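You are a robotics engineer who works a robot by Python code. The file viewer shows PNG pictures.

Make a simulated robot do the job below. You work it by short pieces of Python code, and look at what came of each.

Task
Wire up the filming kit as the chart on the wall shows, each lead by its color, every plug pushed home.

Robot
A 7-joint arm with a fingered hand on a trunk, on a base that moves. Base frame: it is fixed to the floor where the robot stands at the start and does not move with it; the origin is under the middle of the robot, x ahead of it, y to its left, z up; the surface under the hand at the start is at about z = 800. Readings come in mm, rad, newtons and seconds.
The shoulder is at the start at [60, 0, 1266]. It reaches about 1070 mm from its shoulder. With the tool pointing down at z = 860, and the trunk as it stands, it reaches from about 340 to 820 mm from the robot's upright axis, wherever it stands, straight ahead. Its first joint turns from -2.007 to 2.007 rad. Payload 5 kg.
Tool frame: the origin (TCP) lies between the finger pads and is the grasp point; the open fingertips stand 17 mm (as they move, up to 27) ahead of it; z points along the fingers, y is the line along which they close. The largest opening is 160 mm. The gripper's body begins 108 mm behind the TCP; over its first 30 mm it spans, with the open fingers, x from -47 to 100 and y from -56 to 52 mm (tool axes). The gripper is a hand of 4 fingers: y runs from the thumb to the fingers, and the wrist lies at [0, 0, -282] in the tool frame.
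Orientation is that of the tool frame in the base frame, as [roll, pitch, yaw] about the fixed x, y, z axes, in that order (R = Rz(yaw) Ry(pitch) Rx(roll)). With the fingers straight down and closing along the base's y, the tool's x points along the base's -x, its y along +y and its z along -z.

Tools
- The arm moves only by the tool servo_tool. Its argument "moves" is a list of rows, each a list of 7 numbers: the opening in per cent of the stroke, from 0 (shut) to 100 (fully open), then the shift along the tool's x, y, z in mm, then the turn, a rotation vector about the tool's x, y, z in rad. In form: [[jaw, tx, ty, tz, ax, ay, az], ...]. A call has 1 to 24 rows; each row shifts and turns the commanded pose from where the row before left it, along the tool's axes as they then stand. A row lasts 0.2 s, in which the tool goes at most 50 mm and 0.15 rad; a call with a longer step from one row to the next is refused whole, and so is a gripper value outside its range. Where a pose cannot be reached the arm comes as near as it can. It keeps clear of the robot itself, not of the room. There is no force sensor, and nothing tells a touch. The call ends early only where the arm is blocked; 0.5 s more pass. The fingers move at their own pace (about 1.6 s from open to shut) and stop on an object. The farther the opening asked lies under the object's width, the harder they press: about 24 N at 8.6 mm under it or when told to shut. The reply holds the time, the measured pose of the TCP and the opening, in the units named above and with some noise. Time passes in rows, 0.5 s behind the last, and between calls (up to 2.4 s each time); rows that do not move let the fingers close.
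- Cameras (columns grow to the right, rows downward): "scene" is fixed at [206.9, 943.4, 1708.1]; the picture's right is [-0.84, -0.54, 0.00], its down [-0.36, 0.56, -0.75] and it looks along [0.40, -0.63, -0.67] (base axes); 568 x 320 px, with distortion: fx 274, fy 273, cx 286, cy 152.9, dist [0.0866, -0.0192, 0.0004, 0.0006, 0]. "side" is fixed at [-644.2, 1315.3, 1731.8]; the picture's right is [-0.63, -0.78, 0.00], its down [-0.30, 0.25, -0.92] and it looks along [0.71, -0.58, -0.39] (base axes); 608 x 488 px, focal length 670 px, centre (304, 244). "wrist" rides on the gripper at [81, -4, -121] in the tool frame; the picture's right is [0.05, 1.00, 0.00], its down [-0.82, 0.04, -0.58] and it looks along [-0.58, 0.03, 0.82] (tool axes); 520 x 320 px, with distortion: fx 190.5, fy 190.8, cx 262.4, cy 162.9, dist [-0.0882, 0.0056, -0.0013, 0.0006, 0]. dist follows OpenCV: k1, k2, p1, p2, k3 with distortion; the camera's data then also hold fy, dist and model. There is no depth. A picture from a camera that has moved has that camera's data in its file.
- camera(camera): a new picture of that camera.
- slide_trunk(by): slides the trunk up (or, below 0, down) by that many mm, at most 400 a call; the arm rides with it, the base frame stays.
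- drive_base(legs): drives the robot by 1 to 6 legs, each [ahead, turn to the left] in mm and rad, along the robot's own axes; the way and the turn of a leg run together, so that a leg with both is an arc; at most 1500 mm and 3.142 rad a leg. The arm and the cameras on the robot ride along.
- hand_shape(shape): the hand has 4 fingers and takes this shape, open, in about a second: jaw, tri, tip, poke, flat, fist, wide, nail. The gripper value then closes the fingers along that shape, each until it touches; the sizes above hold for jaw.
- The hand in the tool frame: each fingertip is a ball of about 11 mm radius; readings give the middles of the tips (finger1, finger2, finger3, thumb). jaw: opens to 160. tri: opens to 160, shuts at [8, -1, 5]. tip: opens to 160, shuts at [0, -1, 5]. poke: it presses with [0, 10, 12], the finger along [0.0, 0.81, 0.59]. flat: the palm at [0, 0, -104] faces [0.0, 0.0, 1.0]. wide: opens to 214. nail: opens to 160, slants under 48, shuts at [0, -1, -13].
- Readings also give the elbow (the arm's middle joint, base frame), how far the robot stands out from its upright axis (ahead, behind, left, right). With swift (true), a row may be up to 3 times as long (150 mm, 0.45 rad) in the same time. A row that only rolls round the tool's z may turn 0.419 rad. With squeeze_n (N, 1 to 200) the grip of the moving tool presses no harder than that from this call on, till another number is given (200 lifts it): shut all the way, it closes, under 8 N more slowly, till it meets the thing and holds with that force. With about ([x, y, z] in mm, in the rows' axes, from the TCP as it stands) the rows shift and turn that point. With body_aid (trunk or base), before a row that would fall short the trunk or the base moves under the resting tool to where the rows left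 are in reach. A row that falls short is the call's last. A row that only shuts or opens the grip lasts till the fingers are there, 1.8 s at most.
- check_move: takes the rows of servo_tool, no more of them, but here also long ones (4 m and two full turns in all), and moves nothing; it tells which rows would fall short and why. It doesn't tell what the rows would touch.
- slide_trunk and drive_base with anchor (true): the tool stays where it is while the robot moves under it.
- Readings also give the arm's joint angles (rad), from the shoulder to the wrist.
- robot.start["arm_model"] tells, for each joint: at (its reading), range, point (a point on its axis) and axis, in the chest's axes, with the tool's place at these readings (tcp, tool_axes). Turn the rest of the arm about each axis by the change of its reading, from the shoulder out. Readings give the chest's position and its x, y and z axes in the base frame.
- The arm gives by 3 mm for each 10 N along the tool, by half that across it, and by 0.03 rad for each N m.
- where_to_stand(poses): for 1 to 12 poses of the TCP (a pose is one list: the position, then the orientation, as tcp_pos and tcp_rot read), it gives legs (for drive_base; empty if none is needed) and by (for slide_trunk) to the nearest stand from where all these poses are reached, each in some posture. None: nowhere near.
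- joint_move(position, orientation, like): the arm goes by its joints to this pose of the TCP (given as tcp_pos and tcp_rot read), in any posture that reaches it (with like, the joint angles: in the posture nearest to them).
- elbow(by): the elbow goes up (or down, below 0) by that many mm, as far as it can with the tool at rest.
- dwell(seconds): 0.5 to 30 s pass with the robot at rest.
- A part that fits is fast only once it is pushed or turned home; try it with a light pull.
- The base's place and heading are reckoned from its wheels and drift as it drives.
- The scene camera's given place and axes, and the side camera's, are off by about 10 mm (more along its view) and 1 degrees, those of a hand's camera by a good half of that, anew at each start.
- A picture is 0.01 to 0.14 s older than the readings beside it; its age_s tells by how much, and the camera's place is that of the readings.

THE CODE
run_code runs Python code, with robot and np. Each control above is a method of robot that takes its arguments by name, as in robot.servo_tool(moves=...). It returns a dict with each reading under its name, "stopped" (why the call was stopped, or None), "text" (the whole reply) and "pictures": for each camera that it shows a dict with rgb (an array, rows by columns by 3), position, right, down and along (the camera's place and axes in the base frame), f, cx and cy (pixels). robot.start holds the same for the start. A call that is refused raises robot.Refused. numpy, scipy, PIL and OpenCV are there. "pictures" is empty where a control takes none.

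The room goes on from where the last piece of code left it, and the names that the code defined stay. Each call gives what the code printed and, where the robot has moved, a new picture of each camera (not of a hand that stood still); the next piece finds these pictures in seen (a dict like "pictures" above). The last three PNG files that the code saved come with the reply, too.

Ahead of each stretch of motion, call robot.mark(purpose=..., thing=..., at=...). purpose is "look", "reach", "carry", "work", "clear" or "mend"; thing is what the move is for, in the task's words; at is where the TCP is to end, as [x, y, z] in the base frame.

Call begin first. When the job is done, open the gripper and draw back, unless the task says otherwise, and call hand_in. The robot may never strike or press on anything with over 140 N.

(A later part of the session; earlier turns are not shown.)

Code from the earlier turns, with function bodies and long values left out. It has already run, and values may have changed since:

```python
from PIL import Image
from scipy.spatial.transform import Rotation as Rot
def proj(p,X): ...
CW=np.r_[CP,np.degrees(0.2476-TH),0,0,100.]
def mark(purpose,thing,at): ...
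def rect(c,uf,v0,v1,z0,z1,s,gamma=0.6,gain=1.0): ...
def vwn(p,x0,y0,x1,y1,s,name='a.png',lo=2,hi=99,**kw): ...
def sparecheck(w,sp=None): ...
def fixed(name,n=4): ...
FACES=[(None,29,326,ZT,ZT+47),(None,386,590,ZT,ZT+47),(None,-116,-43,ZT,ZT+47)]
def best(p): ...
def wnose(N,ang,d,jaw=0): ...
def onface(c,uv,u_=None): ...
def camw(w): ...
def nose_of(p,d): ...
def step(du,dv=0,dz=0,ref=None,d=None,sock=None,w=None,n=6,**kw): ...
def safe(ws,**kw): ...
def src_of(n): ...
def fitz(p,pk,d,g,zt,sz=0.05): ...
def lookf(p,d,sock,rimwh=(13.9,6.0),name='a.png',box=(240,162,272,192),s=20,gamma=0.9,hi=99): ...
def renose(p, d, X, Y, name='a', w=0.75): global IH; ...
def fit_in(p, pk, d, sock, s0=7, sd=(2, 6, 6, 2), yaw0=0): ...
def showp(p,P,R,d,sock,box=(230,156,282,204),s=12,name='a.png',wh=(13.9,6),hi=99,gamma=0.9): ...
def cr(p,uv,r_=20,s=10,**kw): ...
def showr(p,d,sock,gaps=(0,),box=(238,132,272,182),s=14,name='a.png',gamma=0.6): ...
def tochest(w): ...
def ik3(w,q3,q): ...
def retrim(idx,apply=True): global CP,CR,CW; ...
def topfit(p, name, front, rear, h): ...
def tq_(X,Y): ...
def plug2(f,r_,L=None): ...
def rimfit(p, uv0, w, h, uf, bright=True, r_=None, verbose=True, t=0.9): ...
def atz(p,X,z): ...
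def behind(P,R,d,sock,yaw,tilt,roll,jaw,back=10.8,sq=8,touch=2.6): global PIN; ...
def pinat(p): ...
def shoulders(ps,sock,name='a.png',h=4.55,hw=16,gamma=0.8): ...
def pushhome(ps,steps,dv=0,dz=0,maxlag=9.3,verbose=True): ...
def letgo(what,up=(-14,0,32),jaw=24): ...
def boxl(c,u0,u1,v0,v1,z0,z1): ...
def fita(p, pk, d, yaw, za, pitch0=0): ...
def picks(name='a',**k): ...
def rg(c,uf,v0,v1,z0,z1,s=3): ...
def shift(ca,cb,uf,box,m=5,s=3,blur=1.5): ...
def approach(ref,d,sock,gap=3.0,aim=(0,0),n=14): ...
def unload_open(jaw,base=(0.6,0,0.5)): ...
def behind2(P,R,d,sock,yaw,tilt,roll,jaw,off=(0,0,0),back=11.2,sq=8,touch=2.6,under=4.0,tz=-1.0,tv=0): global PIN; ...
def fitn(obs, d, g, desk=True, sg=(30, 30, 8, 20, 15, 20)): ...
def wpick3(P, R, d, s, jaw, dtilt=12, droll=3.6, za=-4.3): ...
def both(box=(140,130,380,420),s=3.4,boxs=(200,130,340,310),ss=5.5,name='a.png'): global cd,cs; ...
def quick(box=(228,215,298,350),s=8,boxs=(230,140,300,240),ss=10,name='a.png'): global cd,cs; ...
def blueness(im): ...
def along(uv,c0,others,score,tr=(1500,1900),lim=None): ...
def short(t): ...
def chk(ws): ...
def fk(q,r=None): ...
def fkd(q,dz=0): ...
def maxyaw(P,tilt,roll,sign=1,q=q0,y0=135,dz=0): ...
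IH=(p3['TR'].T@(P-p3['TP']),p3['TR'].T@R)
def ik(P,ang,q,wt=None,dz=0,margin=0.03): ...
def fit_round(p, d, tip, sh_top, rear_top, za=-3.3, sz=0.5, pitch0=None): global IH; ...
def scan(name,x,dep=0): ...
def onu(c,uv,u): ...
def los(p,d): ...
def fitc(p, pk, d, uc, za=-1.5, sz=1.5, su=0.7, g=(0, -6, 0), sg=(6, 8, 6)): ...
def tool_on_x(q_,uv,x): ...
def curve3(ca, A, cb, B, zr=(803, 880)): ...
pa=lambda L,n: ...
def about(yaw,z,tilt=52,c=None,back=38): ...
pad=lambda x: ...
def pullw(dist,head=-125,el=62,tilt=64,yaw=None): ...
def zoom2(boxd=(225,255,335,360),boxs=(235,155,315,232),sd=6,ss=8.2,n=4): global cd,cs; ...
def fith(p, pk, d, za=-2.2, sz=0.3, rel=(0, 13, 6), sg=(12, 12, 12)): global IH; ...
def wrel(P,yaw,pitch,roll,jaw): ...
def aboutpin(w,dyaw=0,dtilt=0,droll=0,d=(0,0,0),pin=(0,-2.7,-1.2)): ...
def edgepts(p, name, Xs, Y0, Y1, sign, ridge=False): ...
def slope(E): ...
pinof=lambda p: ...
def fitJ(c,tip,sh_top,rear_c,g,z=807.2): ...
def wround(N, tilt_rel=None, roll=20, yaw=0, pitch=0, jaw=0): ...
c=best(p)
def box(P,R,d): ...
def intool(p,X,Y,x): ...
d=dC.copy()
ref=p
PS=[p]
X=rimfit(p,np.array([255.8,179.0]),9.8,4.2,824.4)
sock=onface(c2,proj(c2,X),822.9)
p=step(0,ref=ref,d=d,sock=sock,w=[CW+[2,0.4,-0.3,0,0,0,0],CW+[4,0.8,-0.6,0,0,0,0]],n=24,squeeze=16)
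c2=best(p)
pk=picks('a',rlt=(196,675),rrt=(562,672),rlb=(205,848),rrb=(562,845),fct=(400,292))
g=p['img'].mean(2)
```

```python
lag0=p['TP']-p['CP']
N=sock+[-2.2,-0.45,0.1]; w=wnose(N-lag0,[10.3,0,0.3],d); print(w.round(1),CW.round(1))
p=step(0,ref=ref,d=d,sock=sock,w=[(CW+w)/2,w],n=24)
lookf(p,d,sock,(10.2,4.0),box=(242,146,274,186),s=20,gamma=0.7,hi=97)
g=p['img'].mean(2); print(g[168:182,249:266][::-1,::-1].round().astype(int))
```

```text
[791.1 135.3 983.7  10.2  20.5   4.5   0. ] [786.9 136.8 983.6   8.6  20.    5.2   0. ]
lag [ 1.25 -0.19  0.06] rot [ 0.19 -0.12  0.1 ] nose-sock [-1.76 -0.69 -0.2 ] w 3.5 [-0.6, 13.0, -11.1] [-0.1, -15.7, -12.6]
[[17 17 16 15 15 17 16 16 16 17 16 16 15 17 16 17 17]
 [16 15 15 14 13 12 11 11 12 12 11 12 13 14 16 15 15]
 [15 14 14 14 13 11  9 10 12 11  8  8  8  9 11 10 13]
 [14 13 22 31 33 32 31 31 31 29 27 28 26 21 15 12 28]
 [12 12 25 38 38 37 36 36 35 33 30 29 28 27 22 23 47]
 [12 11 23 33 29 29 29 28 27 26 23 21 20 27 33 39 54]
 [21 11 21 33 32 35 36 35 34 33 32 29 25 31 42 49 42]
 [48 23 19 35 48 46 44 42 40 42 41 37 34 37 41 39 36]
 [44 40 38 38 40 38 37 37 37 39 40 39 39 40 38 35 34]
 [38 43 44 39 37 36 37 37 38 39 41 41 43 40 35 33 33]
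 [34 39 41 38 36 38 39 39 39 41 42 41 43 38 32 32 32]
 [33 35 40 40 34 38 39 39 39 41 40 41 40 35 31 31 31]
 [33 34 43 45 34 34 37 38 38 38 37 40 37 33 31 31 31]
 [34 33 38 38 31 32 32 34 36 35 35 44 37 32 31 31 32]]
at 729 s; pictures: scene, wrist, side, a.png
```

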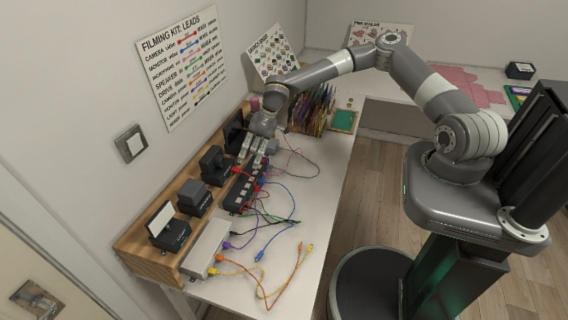

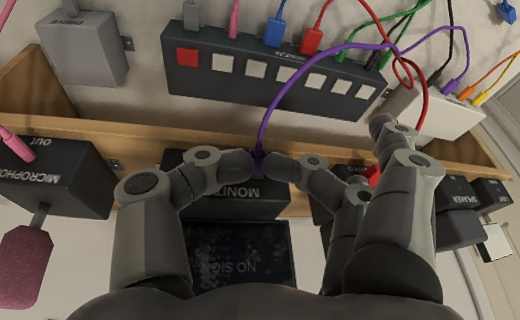

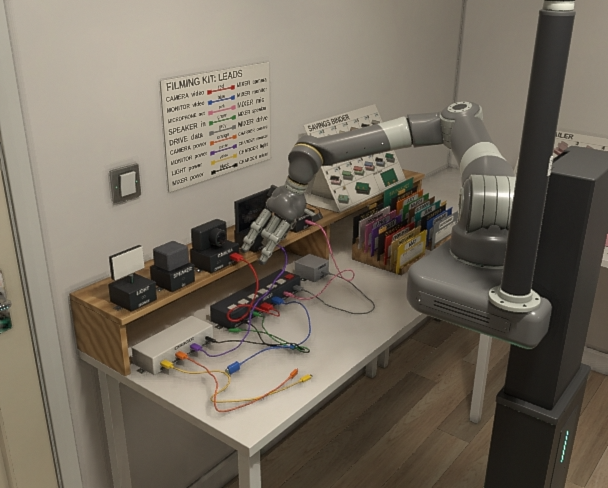

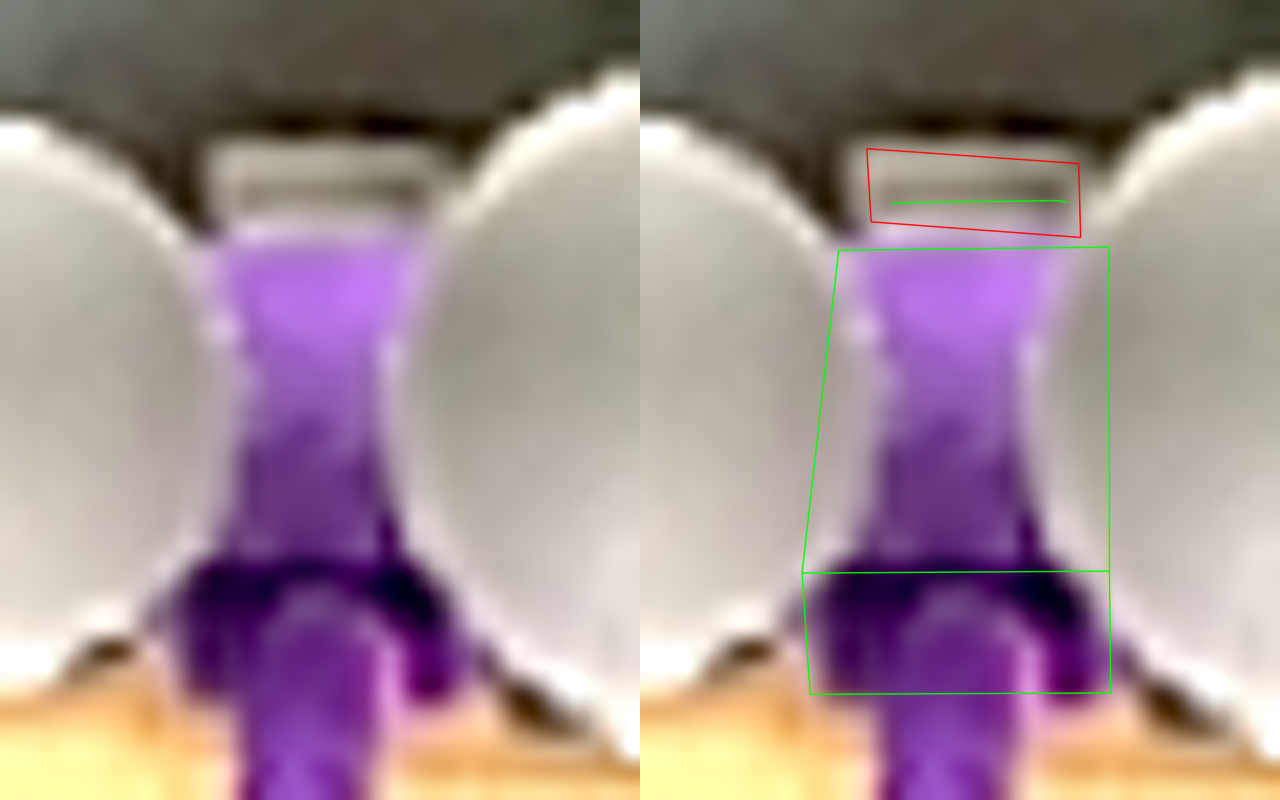

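```python
sock=sock+[0,0.2,0]
p=step(0,ref=ref,d=d,sock=sock,w=[CW+[0.6,0.7,0.2,0,0,0,0],CW+[3.6,1.0,0.2,0,0,0,0]],n=16)
lookf(p,d,sock,(10.2,4.0),box=(242,146,274,186),s=20,gamma=0.7,hi=97)
print(p['tcp']-p['CP'],p['tips'])
```

```text
lag [-0.13 -0.58  0.38] rot [ 0.18 -0.1   0.1 ] nose-sock [ 0.47 -0.28  0.3 ] w 3.5 [-0.6, 13.0, -11.1] [-0.1, -15.7, -12.6]
[ 0.885 -2.009  2.129] [[ 29.5  94.1   5.6]
 [ -0.6  13.  -11.1]
 [-29.6  94.    4.3]
 [ -0.1 -15.7 -12.6]]
at 730 s; pictures: scene, wrist, side, a.png
```

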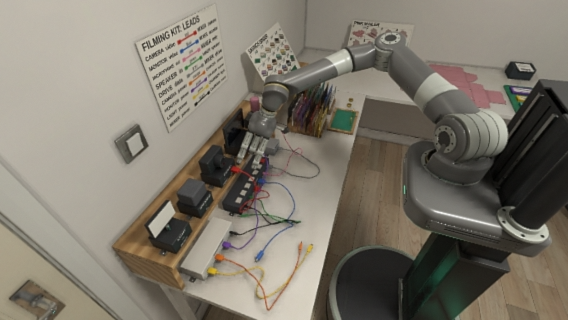

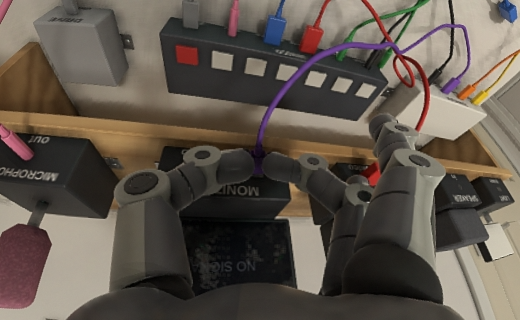

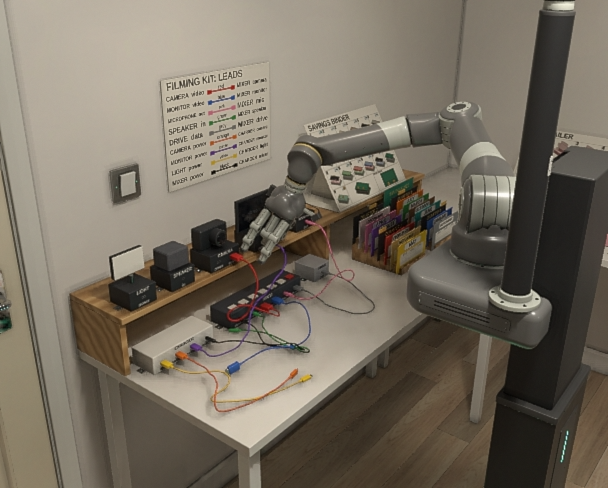

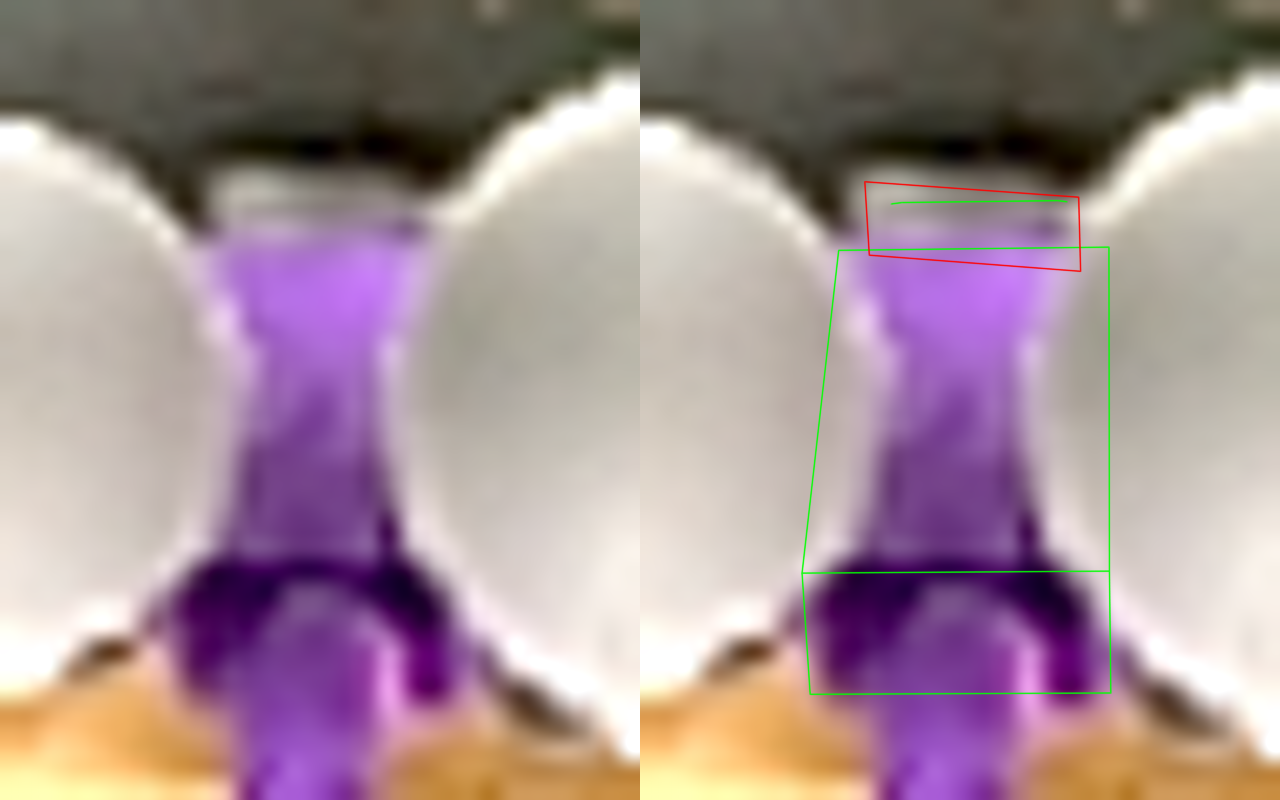

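```python
p=step(2.0,0.45,0,ref=ref,d=d,sock=sock,n=16)
lookf(p,d,sock,(10.2,4.0),box=(242,146,274,186),s=20,gamma=0.7,hi=97)
print(p['tcp']-p['CP'],p['tips'][2])
```

```text
lag [-0.86 -0.38  0.58] rot [ 0.19 -0.03  0.07] nose-sock [1.74 0.36 0.46] w 3.1 [-0.6, 13.0, -11.1] [-0.1, -15.7, -12.6]
[ 1.328 -0.36   2.529] [-29.6  94.    4.3]
at 730 s; pictures: scene, wrist, side, a.png
```

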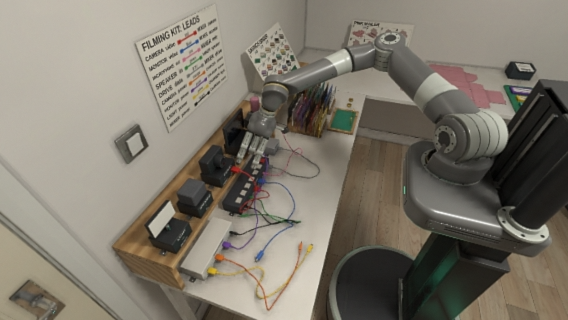

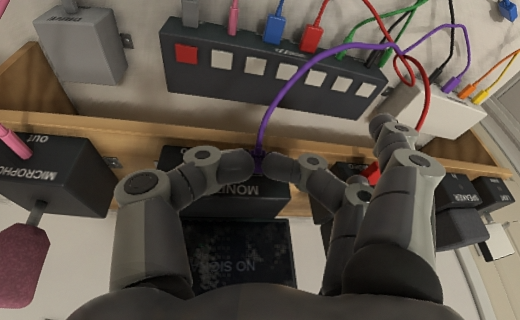

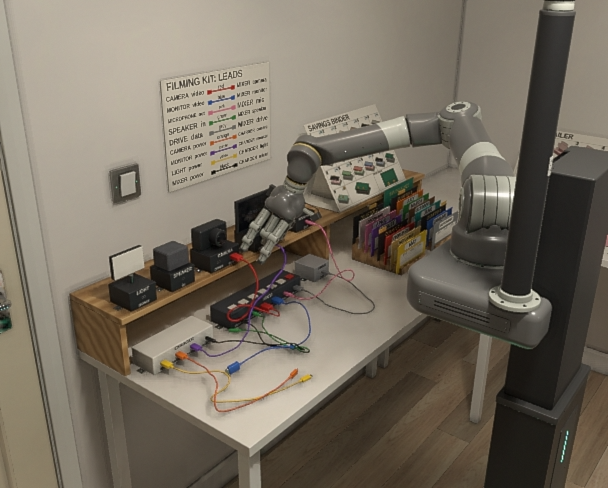

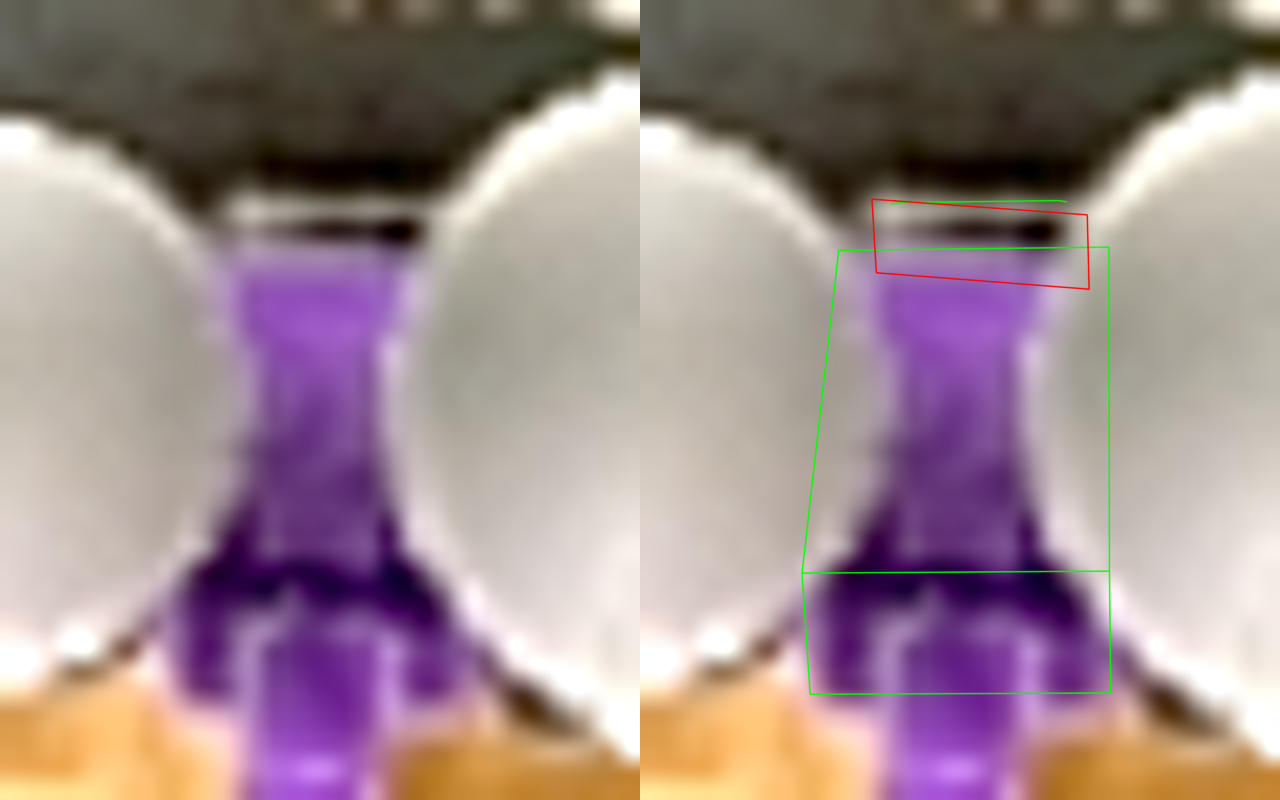

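```python
def prof(q_,x0=256,x1=261,y0=146,y1=181):
    a=q_['img'][y0:y1,x0:x1].mean(1)[::-1]; return a
for q_ in PS[-4:]:
    a=prof(q_); print('L',a.mean(1).round().astype(int)); print('C',((a[:,0]+a[:,2])/2-a[:,1]).round().astype(int))
out=[vwn(q_,244,144,272,184,12,None,gamma=0.7,hi=97) for q_ in PS[-4:]]; Image.fromarray(np.hstack(out)).save('a.png')
cd=fixed('side',16); _=vwn(cd,250,228,295,262,24,'b.png',flip=False,gamma=0.6)
```

```text
L [49 33 30 39 45 36 47 38 36 37 36 34 31 30 28 27 24 24 22 21 21 21 20 11 17 22 22 21 22 23 25 27 30 32 35]
C [-1 -1 -1 -1 -1  1  5 12 18 19 19 17 15 14 12 11 11 11 11 11 11 11 10  9  9 10 12 13 14 15 16 18 19 21 23]
L [12 11 31 35 28 35 43 38 37 39 39 37 34 32 30 28 25 24 22 21 21 21 20 11 15 20 21 20 21 22 23 25 28 27 28]
C [-1  0 -1 -1 -1  0  5 13 20 22 22 20 18 16 15 14 13 12 12 11 11 11 11 10  9 10 12 13 14 14 15 16 17 18 18]
L [11  9  6 15 26 26 31 32 34 35 34 32 31 29 27 25 23 22 20 20 19 19 19 11 14 19 20 20 21 21 22 25 27 27 27]
C [-1 -1  0  0  0  1  6 14 19 21 21 19 17 15 14 13 12 11 11 11 11 10 10  9  8  9 11 13 13 14 15 17 17 18 18]
L [11 11  9  6 11 27 14 27 29 27 27 28 26 25 24 22 21 19 18 18 18 18 18 11 10 17 23 19 20 21 22 25 29 35 30]
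C [ 0  0  0  0  0  0  1  5 10 15 17 17 15 14 12 11 10 10  9  9  9 10  9  8  8  8 10 12 13 14 15 17 19 20 20]
at 730 s; pictures: a.png, b.png
```

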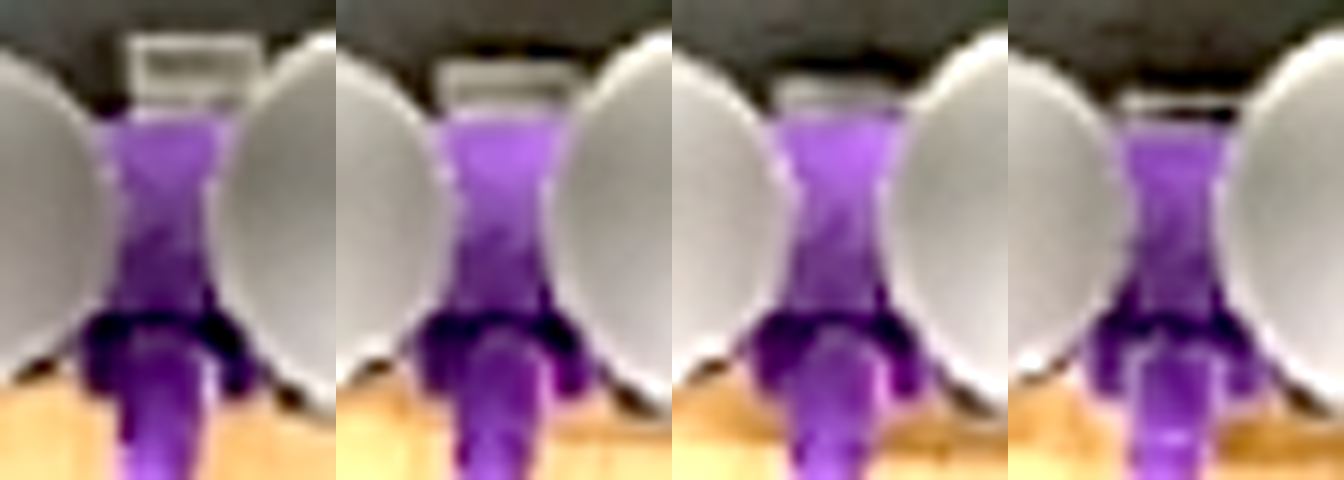

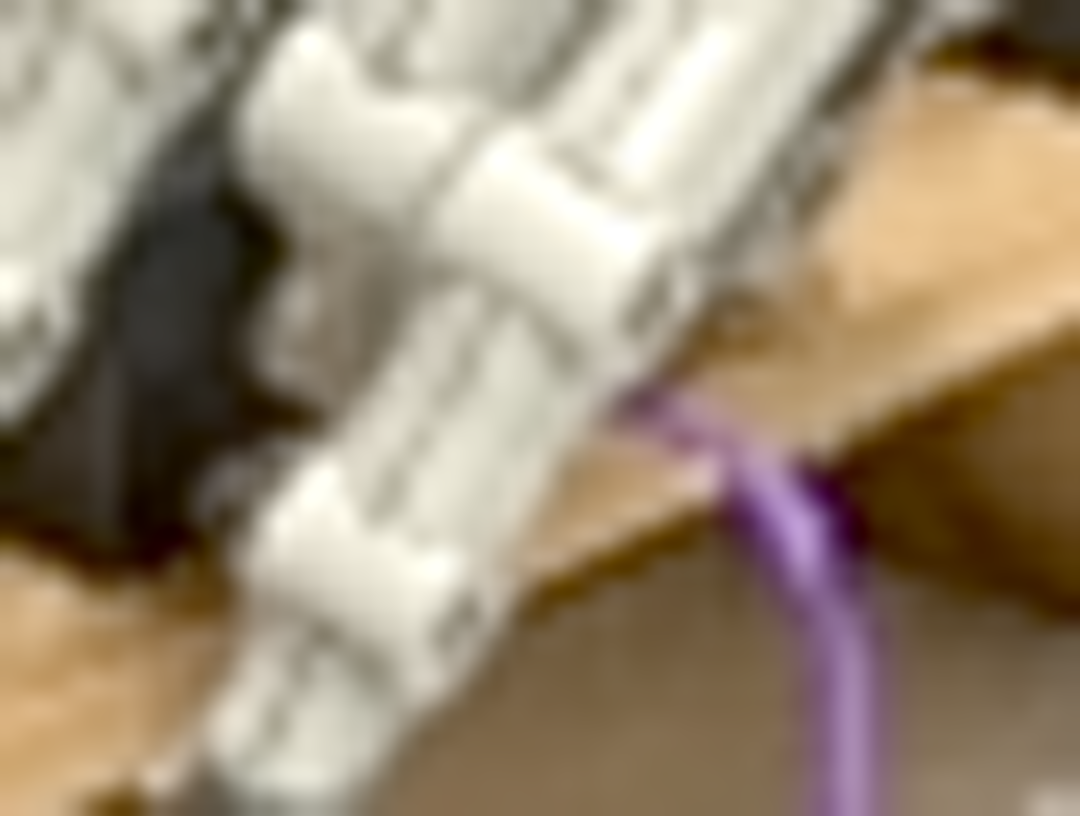

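```python
p=step(1.6,0.1,-0.3,ref=ref,d=d,sock=sock,n=16)
for q_ in PS[-2:]:
    a=prof(q_); print('L',a.mean(1).round().astype(int)); print('C',((a[:,0]+a[:,2])/2-a[:,1]).round().astype(int))
out=[vwn(q_,244,144,272,184,14,None,gamma=0.7,hi=97) for q_ in PS[-3:]]; Image.fromarray(np.hstack(out)).save('a.png')
```

```text
lag [-1.64 -0.2   0.63] rot [ 0.19 -0.01  0.04] nose-sock [2.56 0.63 0.21] w 3.2 [-0.6, 13.0, -11.1] [-0.1, -15.7, -12.6]
L [11 11  9  6 11 27 14 27 29 27 27 28 26 25 24 22 21 19 18 18 18 18 18 11 10 17 23 19 20 21 22 25 29 35 30]
C [ 0  0  0  0  0  0  1  5 10 15 17 17 15 14 12 11 10 10  9  9  9 10  9  8  8  8 10 12 13 14 15 17 19 20 20]
L [11 10  8  5  9 20 12 28 30 28 28 29 27 25 24 22 20 19 17 18 18 18 18 11 10 17 23 20 20 21 23 25 28 33 30]
C [ 0  0  0  0  0  0  3  7 13 16 18 17 16 14 13 12 11 10 10 10 10 10  9  8  8  9 11 13 14 15 16 17 19 20 20]
at 731 s; pictures: scene, wrist, side, a.png
```

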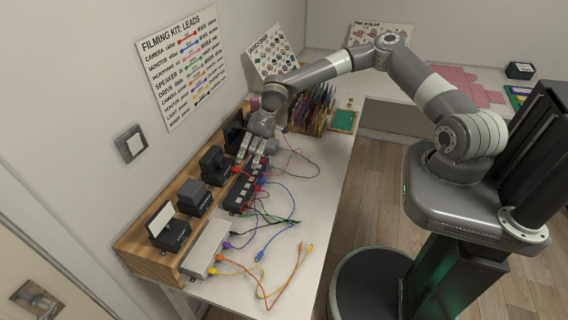

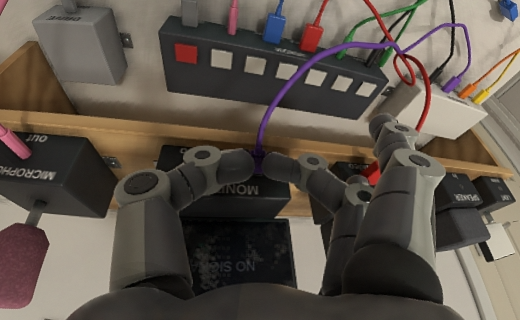

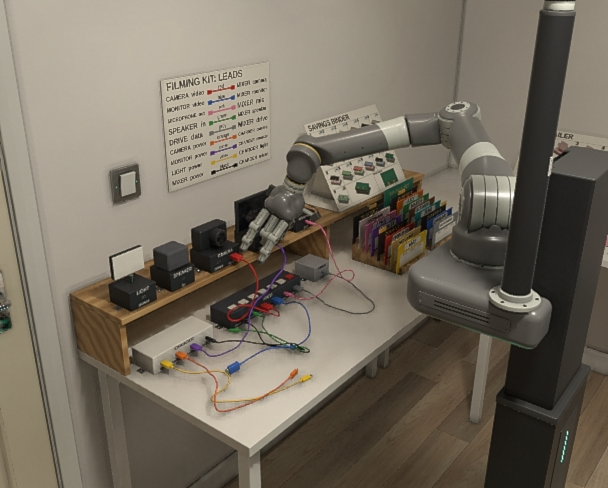

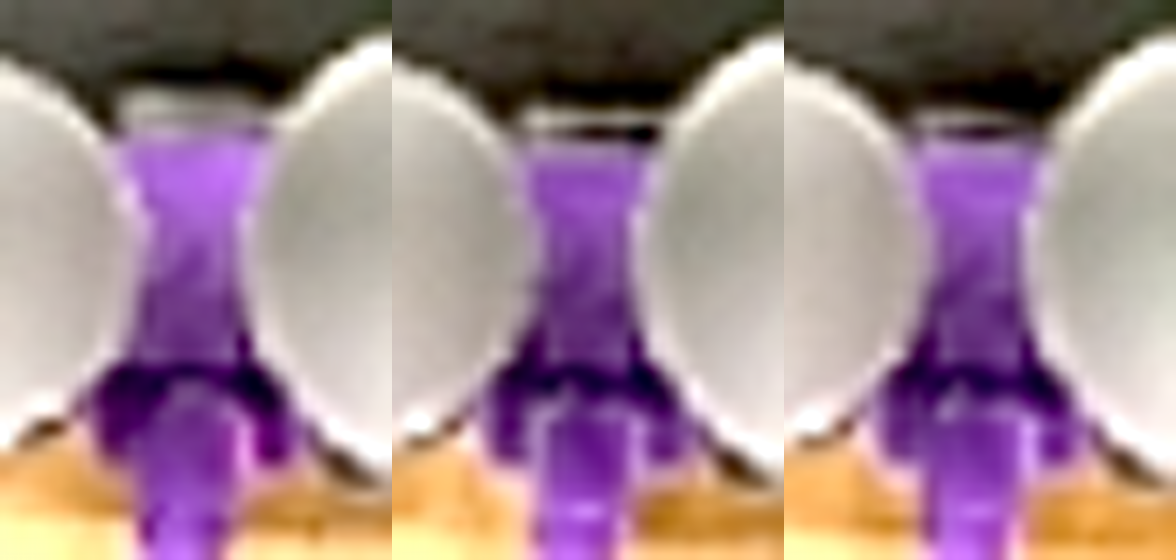

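```python
p=step(1.8,-0.1,-0.1,ref=ref,d=d,sock=sock,n=16)
for q_ in PS[-2:]:
    a=prof(q_); print('L',a.mean(1).round().astype(int)); print('C',((a[:,0]+a[:,2])/2-a[:,1]).round().astype(int))
out=[vwn(q_,244,144,272,184,14,None,gamma=0.7,hi=97) for q_ in PS[-3:]]; Image.fromarray(np.hstack(out)).save('a.png'); print(p['tips'])
```

```text
lag [-2.42 -0.02  0.78] rot [0.21 0.02 0.09] nose-sock [3.58 0.74 0.24] w 3.2 [-0.6, 13.0, -11.1] [-0.1, -15.7, -12.6]
L [11 10  8  5  9 20 12 28 30 28 28 29 27 25 24 22 20 19 17 18 18 18 18 11 10 17 23 20 20 21 23 25 28 33 30]
C [ 0  0  0  0  0  0  3  7 13 16 18 17 16 14 13 12 11 10 10 10 10 10  9  8  8  9 11 13 14 15 16 17 19 20 20]
L [11 10  8  6  5  8 19 28 29 28 28 28 27 25 24 22 20 18 17 17 18 18 17 11 11 17 23 20 21 21 23 26 29 35 31]
C [ 0  0  0  0  0  1  3  8 13 17 18 18 16 15 13 12 11 11 10 10 10 11 10  9  8  9 11 13 14 15 17 18 19 20 20]
[[ 29.5  94.1   5.6]
 [ -0.6  13.  -11.1]
 [-29.6  94.    4.3]
 [ -0.1 -15.7 -12.6]]
at 731 s; pictures: scene, wrist, side, a.png
```

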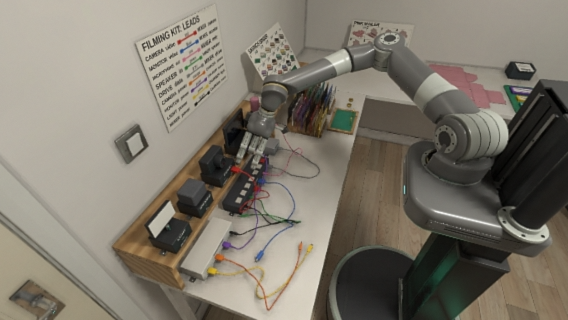

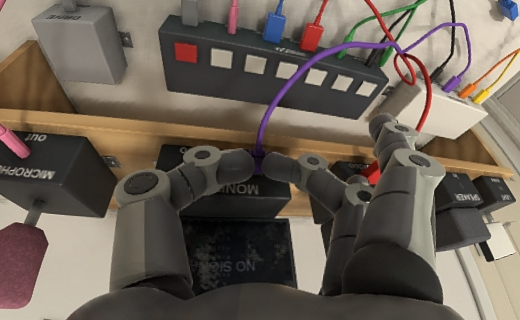

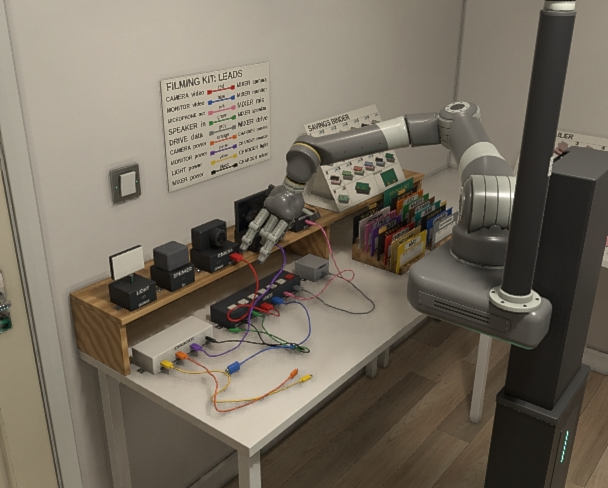

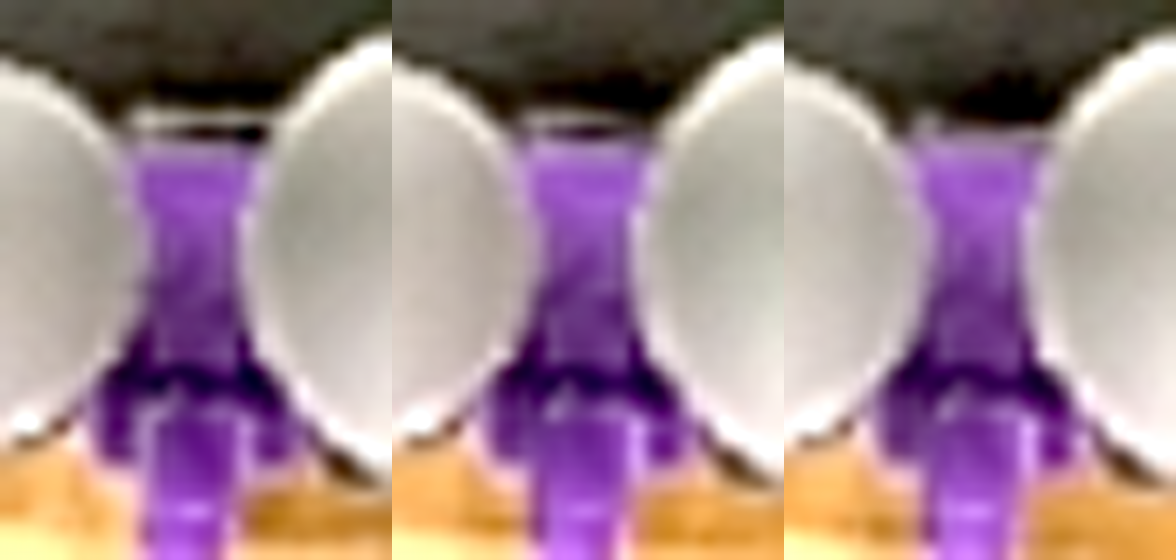

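```python
p=step(1.5,-0.2,-0.1,ref=ref,d=d,sock=sock,n=16)
for q_ in PS[-2:]:
    a=prof(q_); print('L',a.mean(1).round().astype(int)); print('C',((a[:,0]+a[:,2])/2-a[:,1]).round().astype(int))
out=[vwn(q_,244,144,272,184,14,None,gamma=0.7,hi=97) for q_ in PS[-3:]]; Image.fromarray(np.hstack(out)).save('a.png'); print(p['tips'])
```

```text
lag [-0.42  0.55  0.99] rot [ 0.18 -0.1   0.17] nose-sock [7.07 1.14 0.41] w 2.9 [-0.6, 13.0, -11.1] [-0.1, -15.7, -12.6]
L [11 10  8  6  5  8 19 28 29 28 28 28 27 25 24 22 20 18 17 17 18 18 17 11 11 17 23 20 21 21 23 26 29 35 31]
C [ 0  0  0  0  0  1  3  8 13 17 18 18 16 15 13 12 11 11 10 10 10 11 10  9  8  9 11 13 14 15 17 18 19 20 20]
L [ 8  8  7  6  5  4  3  7 14 24 29 21 22 22 21 19 18 17 16 16 17 16 15 16 16 17 16 16 25 26 27 29 31 32 33]
C [ 0  0  0  0  0  0  0  0  2  5  9 12 13 12 11 11 10 10 10 10 10 10 10 10 11 11 11 12 13 16 18 19 20 21 22]
[[ 29.5  94.1   5.6]
 [ -0.6  13.  -11.1]
 [-29.6  94.    4.3]
 [ -0.1 -15.7 -12.6]]
at 732 s; pictures: scene, wrist, side, a.png
```

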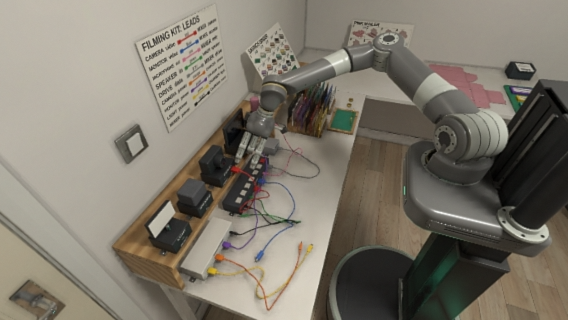

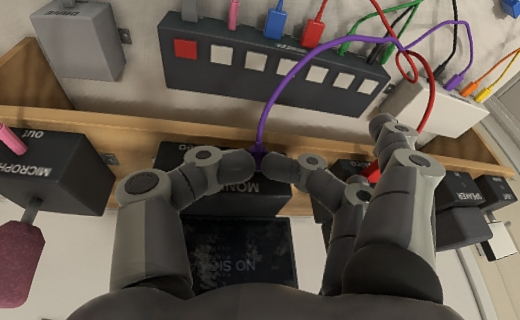

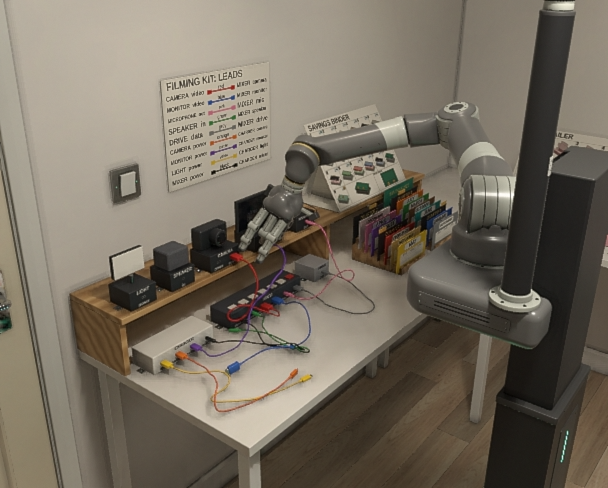

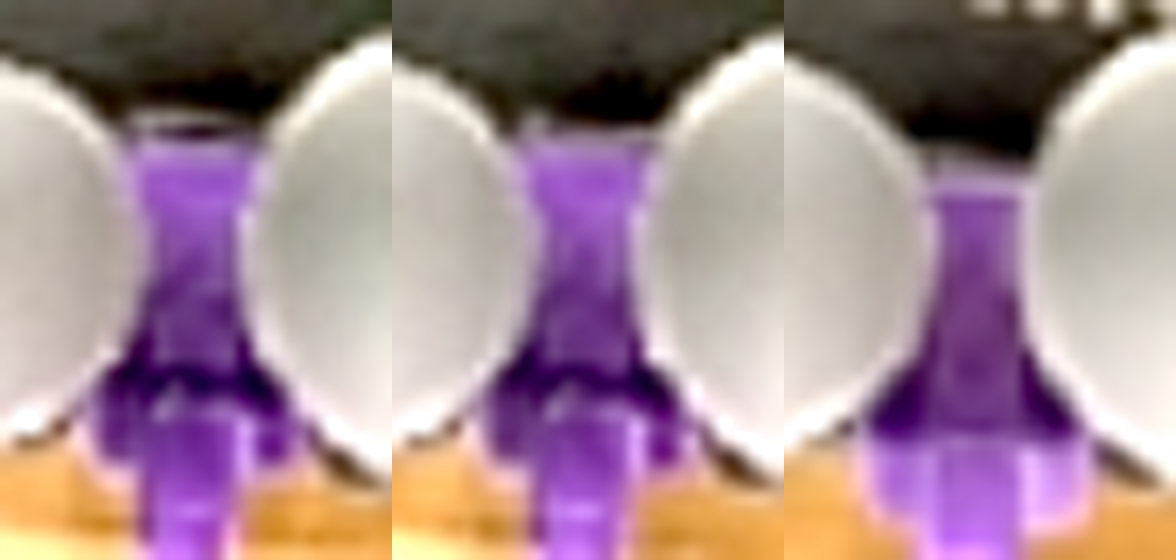

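```python
p=unload_open(17,base=(1.0,0.3,0.5)); c2=best(p)
_=vwn(p,240,136,276,186,20,'a.png',gamma=0.7,hi=97); print(p['tips'])
cd=fixed('side',8); _=vwn(cd,235,215,305,275,14,'b.png',flip=False,gamma=0.6)
```

```text
track [ 0.45 -0.05  0.35] [ 0.18 -0.12  0.12] sd [0.08 0.08 0.06] n 38 16 res 0.08
[[ 29.8 122.2 -13.7]
 [  0.   18.7 -12.4]
 [-29.9 124.3 -14.4]
 [ -0.5 -22.2 -13.7]]
at 734 s; pictures: scene, wrist, side, a.png, b.png
```

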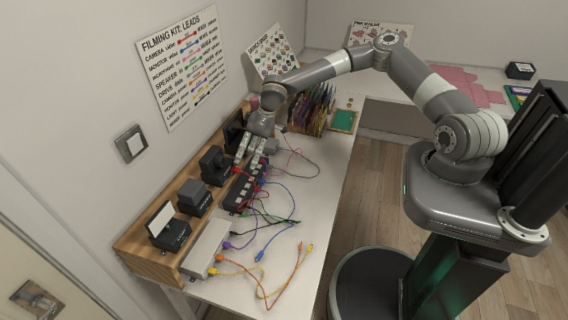

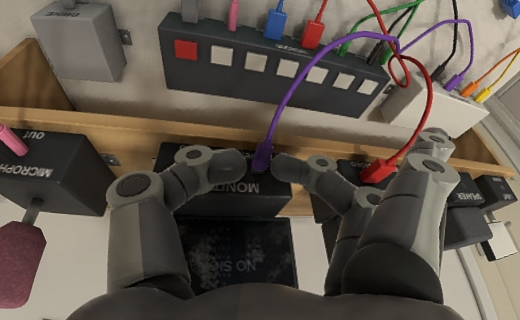

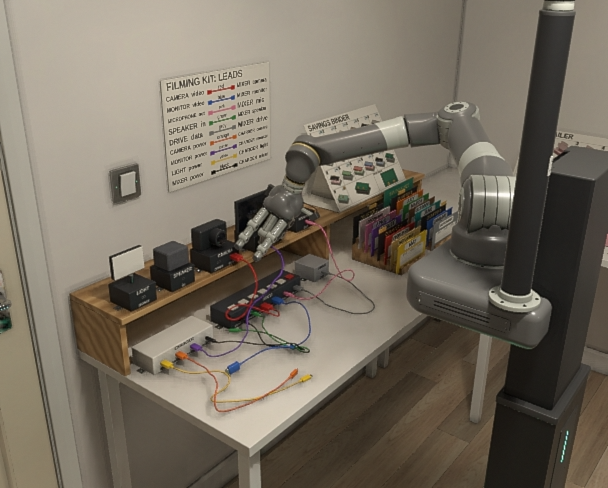

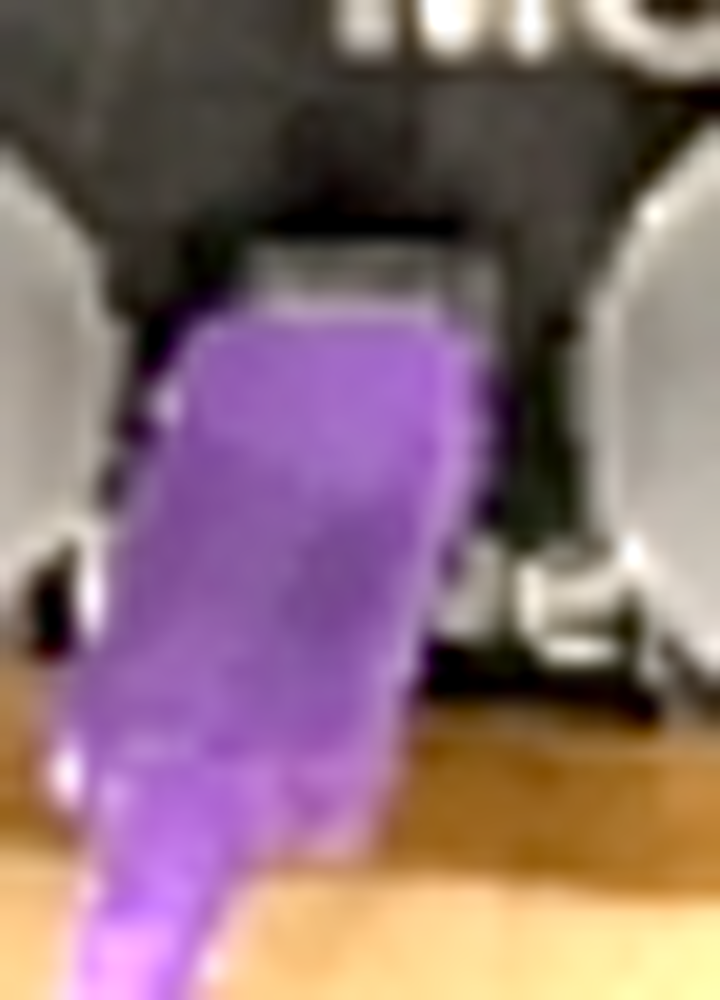

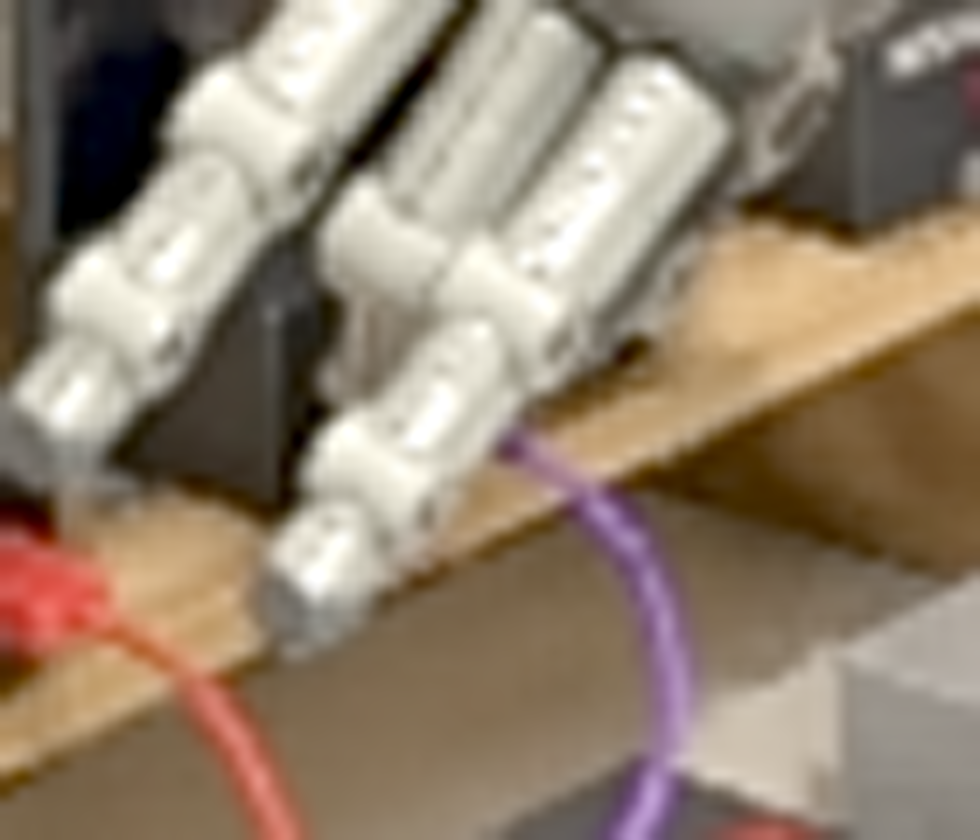

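```python
pk=picks('a',flt=(190,318),frt=(490,325),rlt=(52,745),rrt=(395,762),rrb=(378,855))
P,R=fit_in(p,pk,d,sock,s0=5.5,sd=(2,6,10,3)); showp(p,P,R,d,sock,box=(240,136,276,186),s=14,wh=(10.2,4.0),gamma=0.7,hi=97)
print('pin now',pinat(p),CW)
```

```text
gap 5.3 yaw 0.8 pitch 11.5 roll -1.1 [0.07 0.11 1.04] cost 12.9 rear [793.5 139.2 978.4]
pin now [799.76 133.63 987.64] [800.15  136.771 983.862  10.172  20.501   4.515  10.625]
at 734 s; pictures: a.png
```

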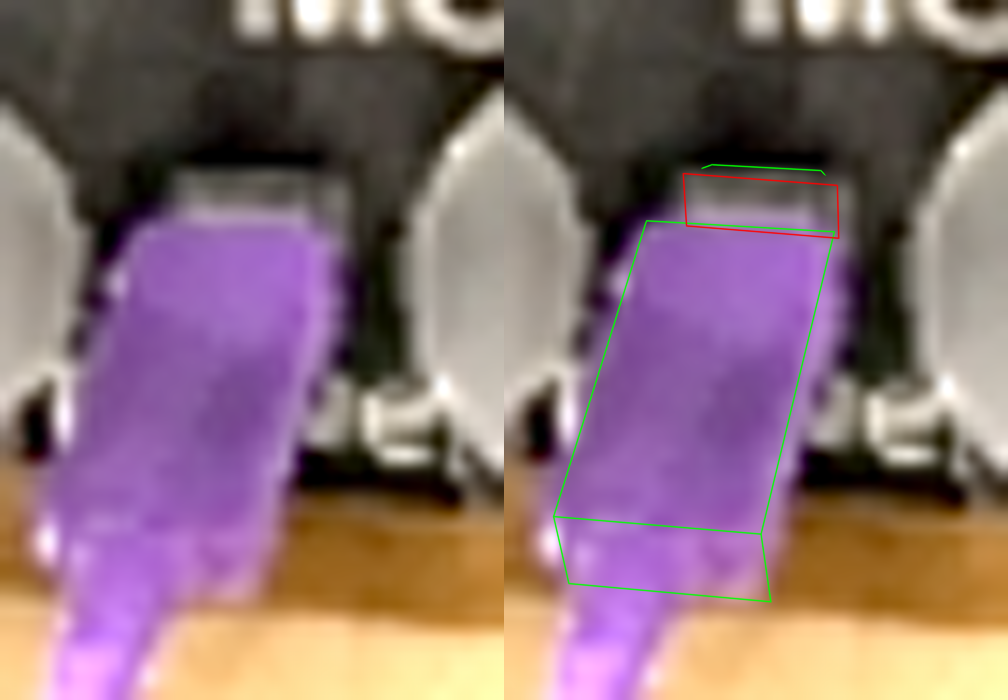

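```python
free=np.array([0.6,0,0.35])
mark('work','purple plug',[791,141,979])
p=behind2(P,R,d,sock,5.5,19,9.5,17,off=free,under=3,touch=1.5,tz=-2,sq=8)
ps=[p]; _=vwn(p,236,128,282,186,16,'a.png',gamma=0.7,hi=97); print(sparecheck(CW))
```

```text
track [-1.97 -0.18 -0.24] [-0.17 -0.05 -0.05] sd [0.06 0.07 0.06] n 48 11 res 0.09
pin [781.24 139.37 981.68] lag [-2.  -0.2 -0.2] [[ 29.6 106.5  -1.2]
 [ -0.9   7.7 -11.3]
 [-30.9 104.7  -1.1]
 [  0.7 -13.  -13.2]]
[array([ 803.2,  246.6, 1006.9]), array([745.7, 246.1, 987.9])]
at 738 s; pictures: scene, wrist, side, a.png
```

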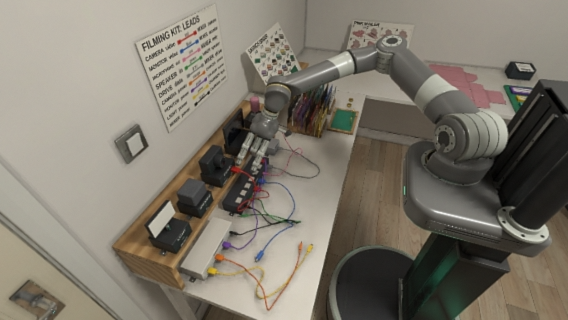

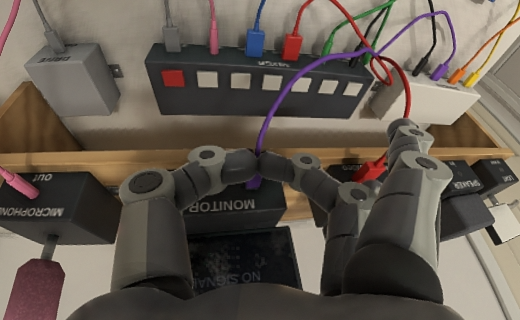

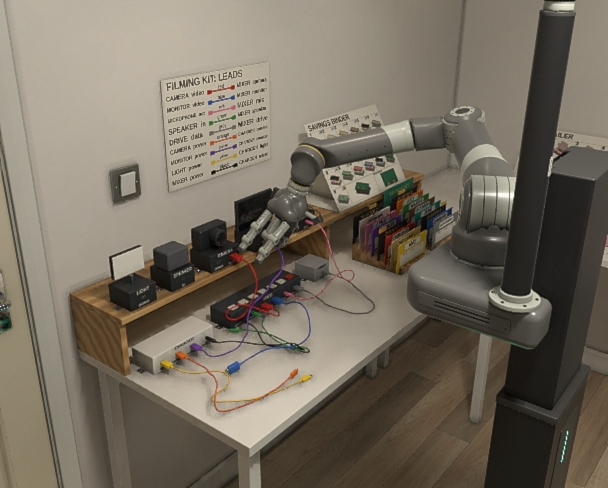

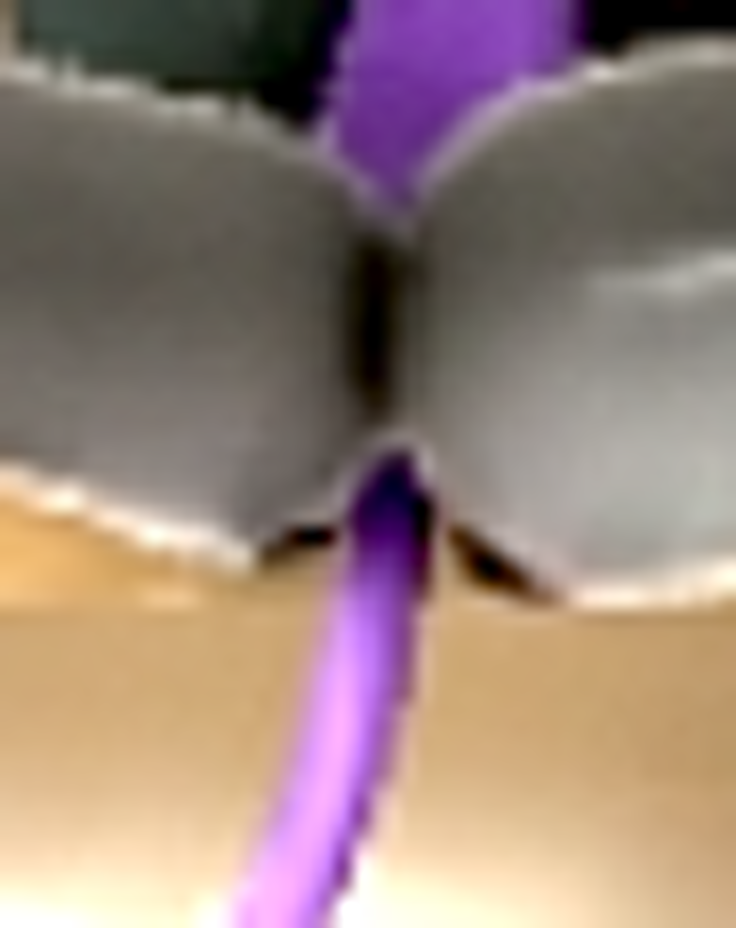

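```python
pushhome(ps,[3,3]); 
out=[vwn(q_,236,160,276,200,12,None,gamma=0.7,hi=97) for q_ in ps[-3:]]; Image.fromarray(np.hstack(out)).save('a.png')
shoulders(ps[-3:],sock,'b.png',h=3.0)
```

```text
pin [781.94 139.22 982.01] lag [-4.3 -0.3  0.1] raw [-3.7  0.1  1.9] rot [-0.11  0.11 -0.13]
pin [783.55 139.59 981.62] lag [-5.7  0.  -0.3] raw [-5.1 -0.4  2. ] rot [-0.09  0.17 -0.15]
at 739 s; pictures: scene, wrist, side, a.png, b.png
```

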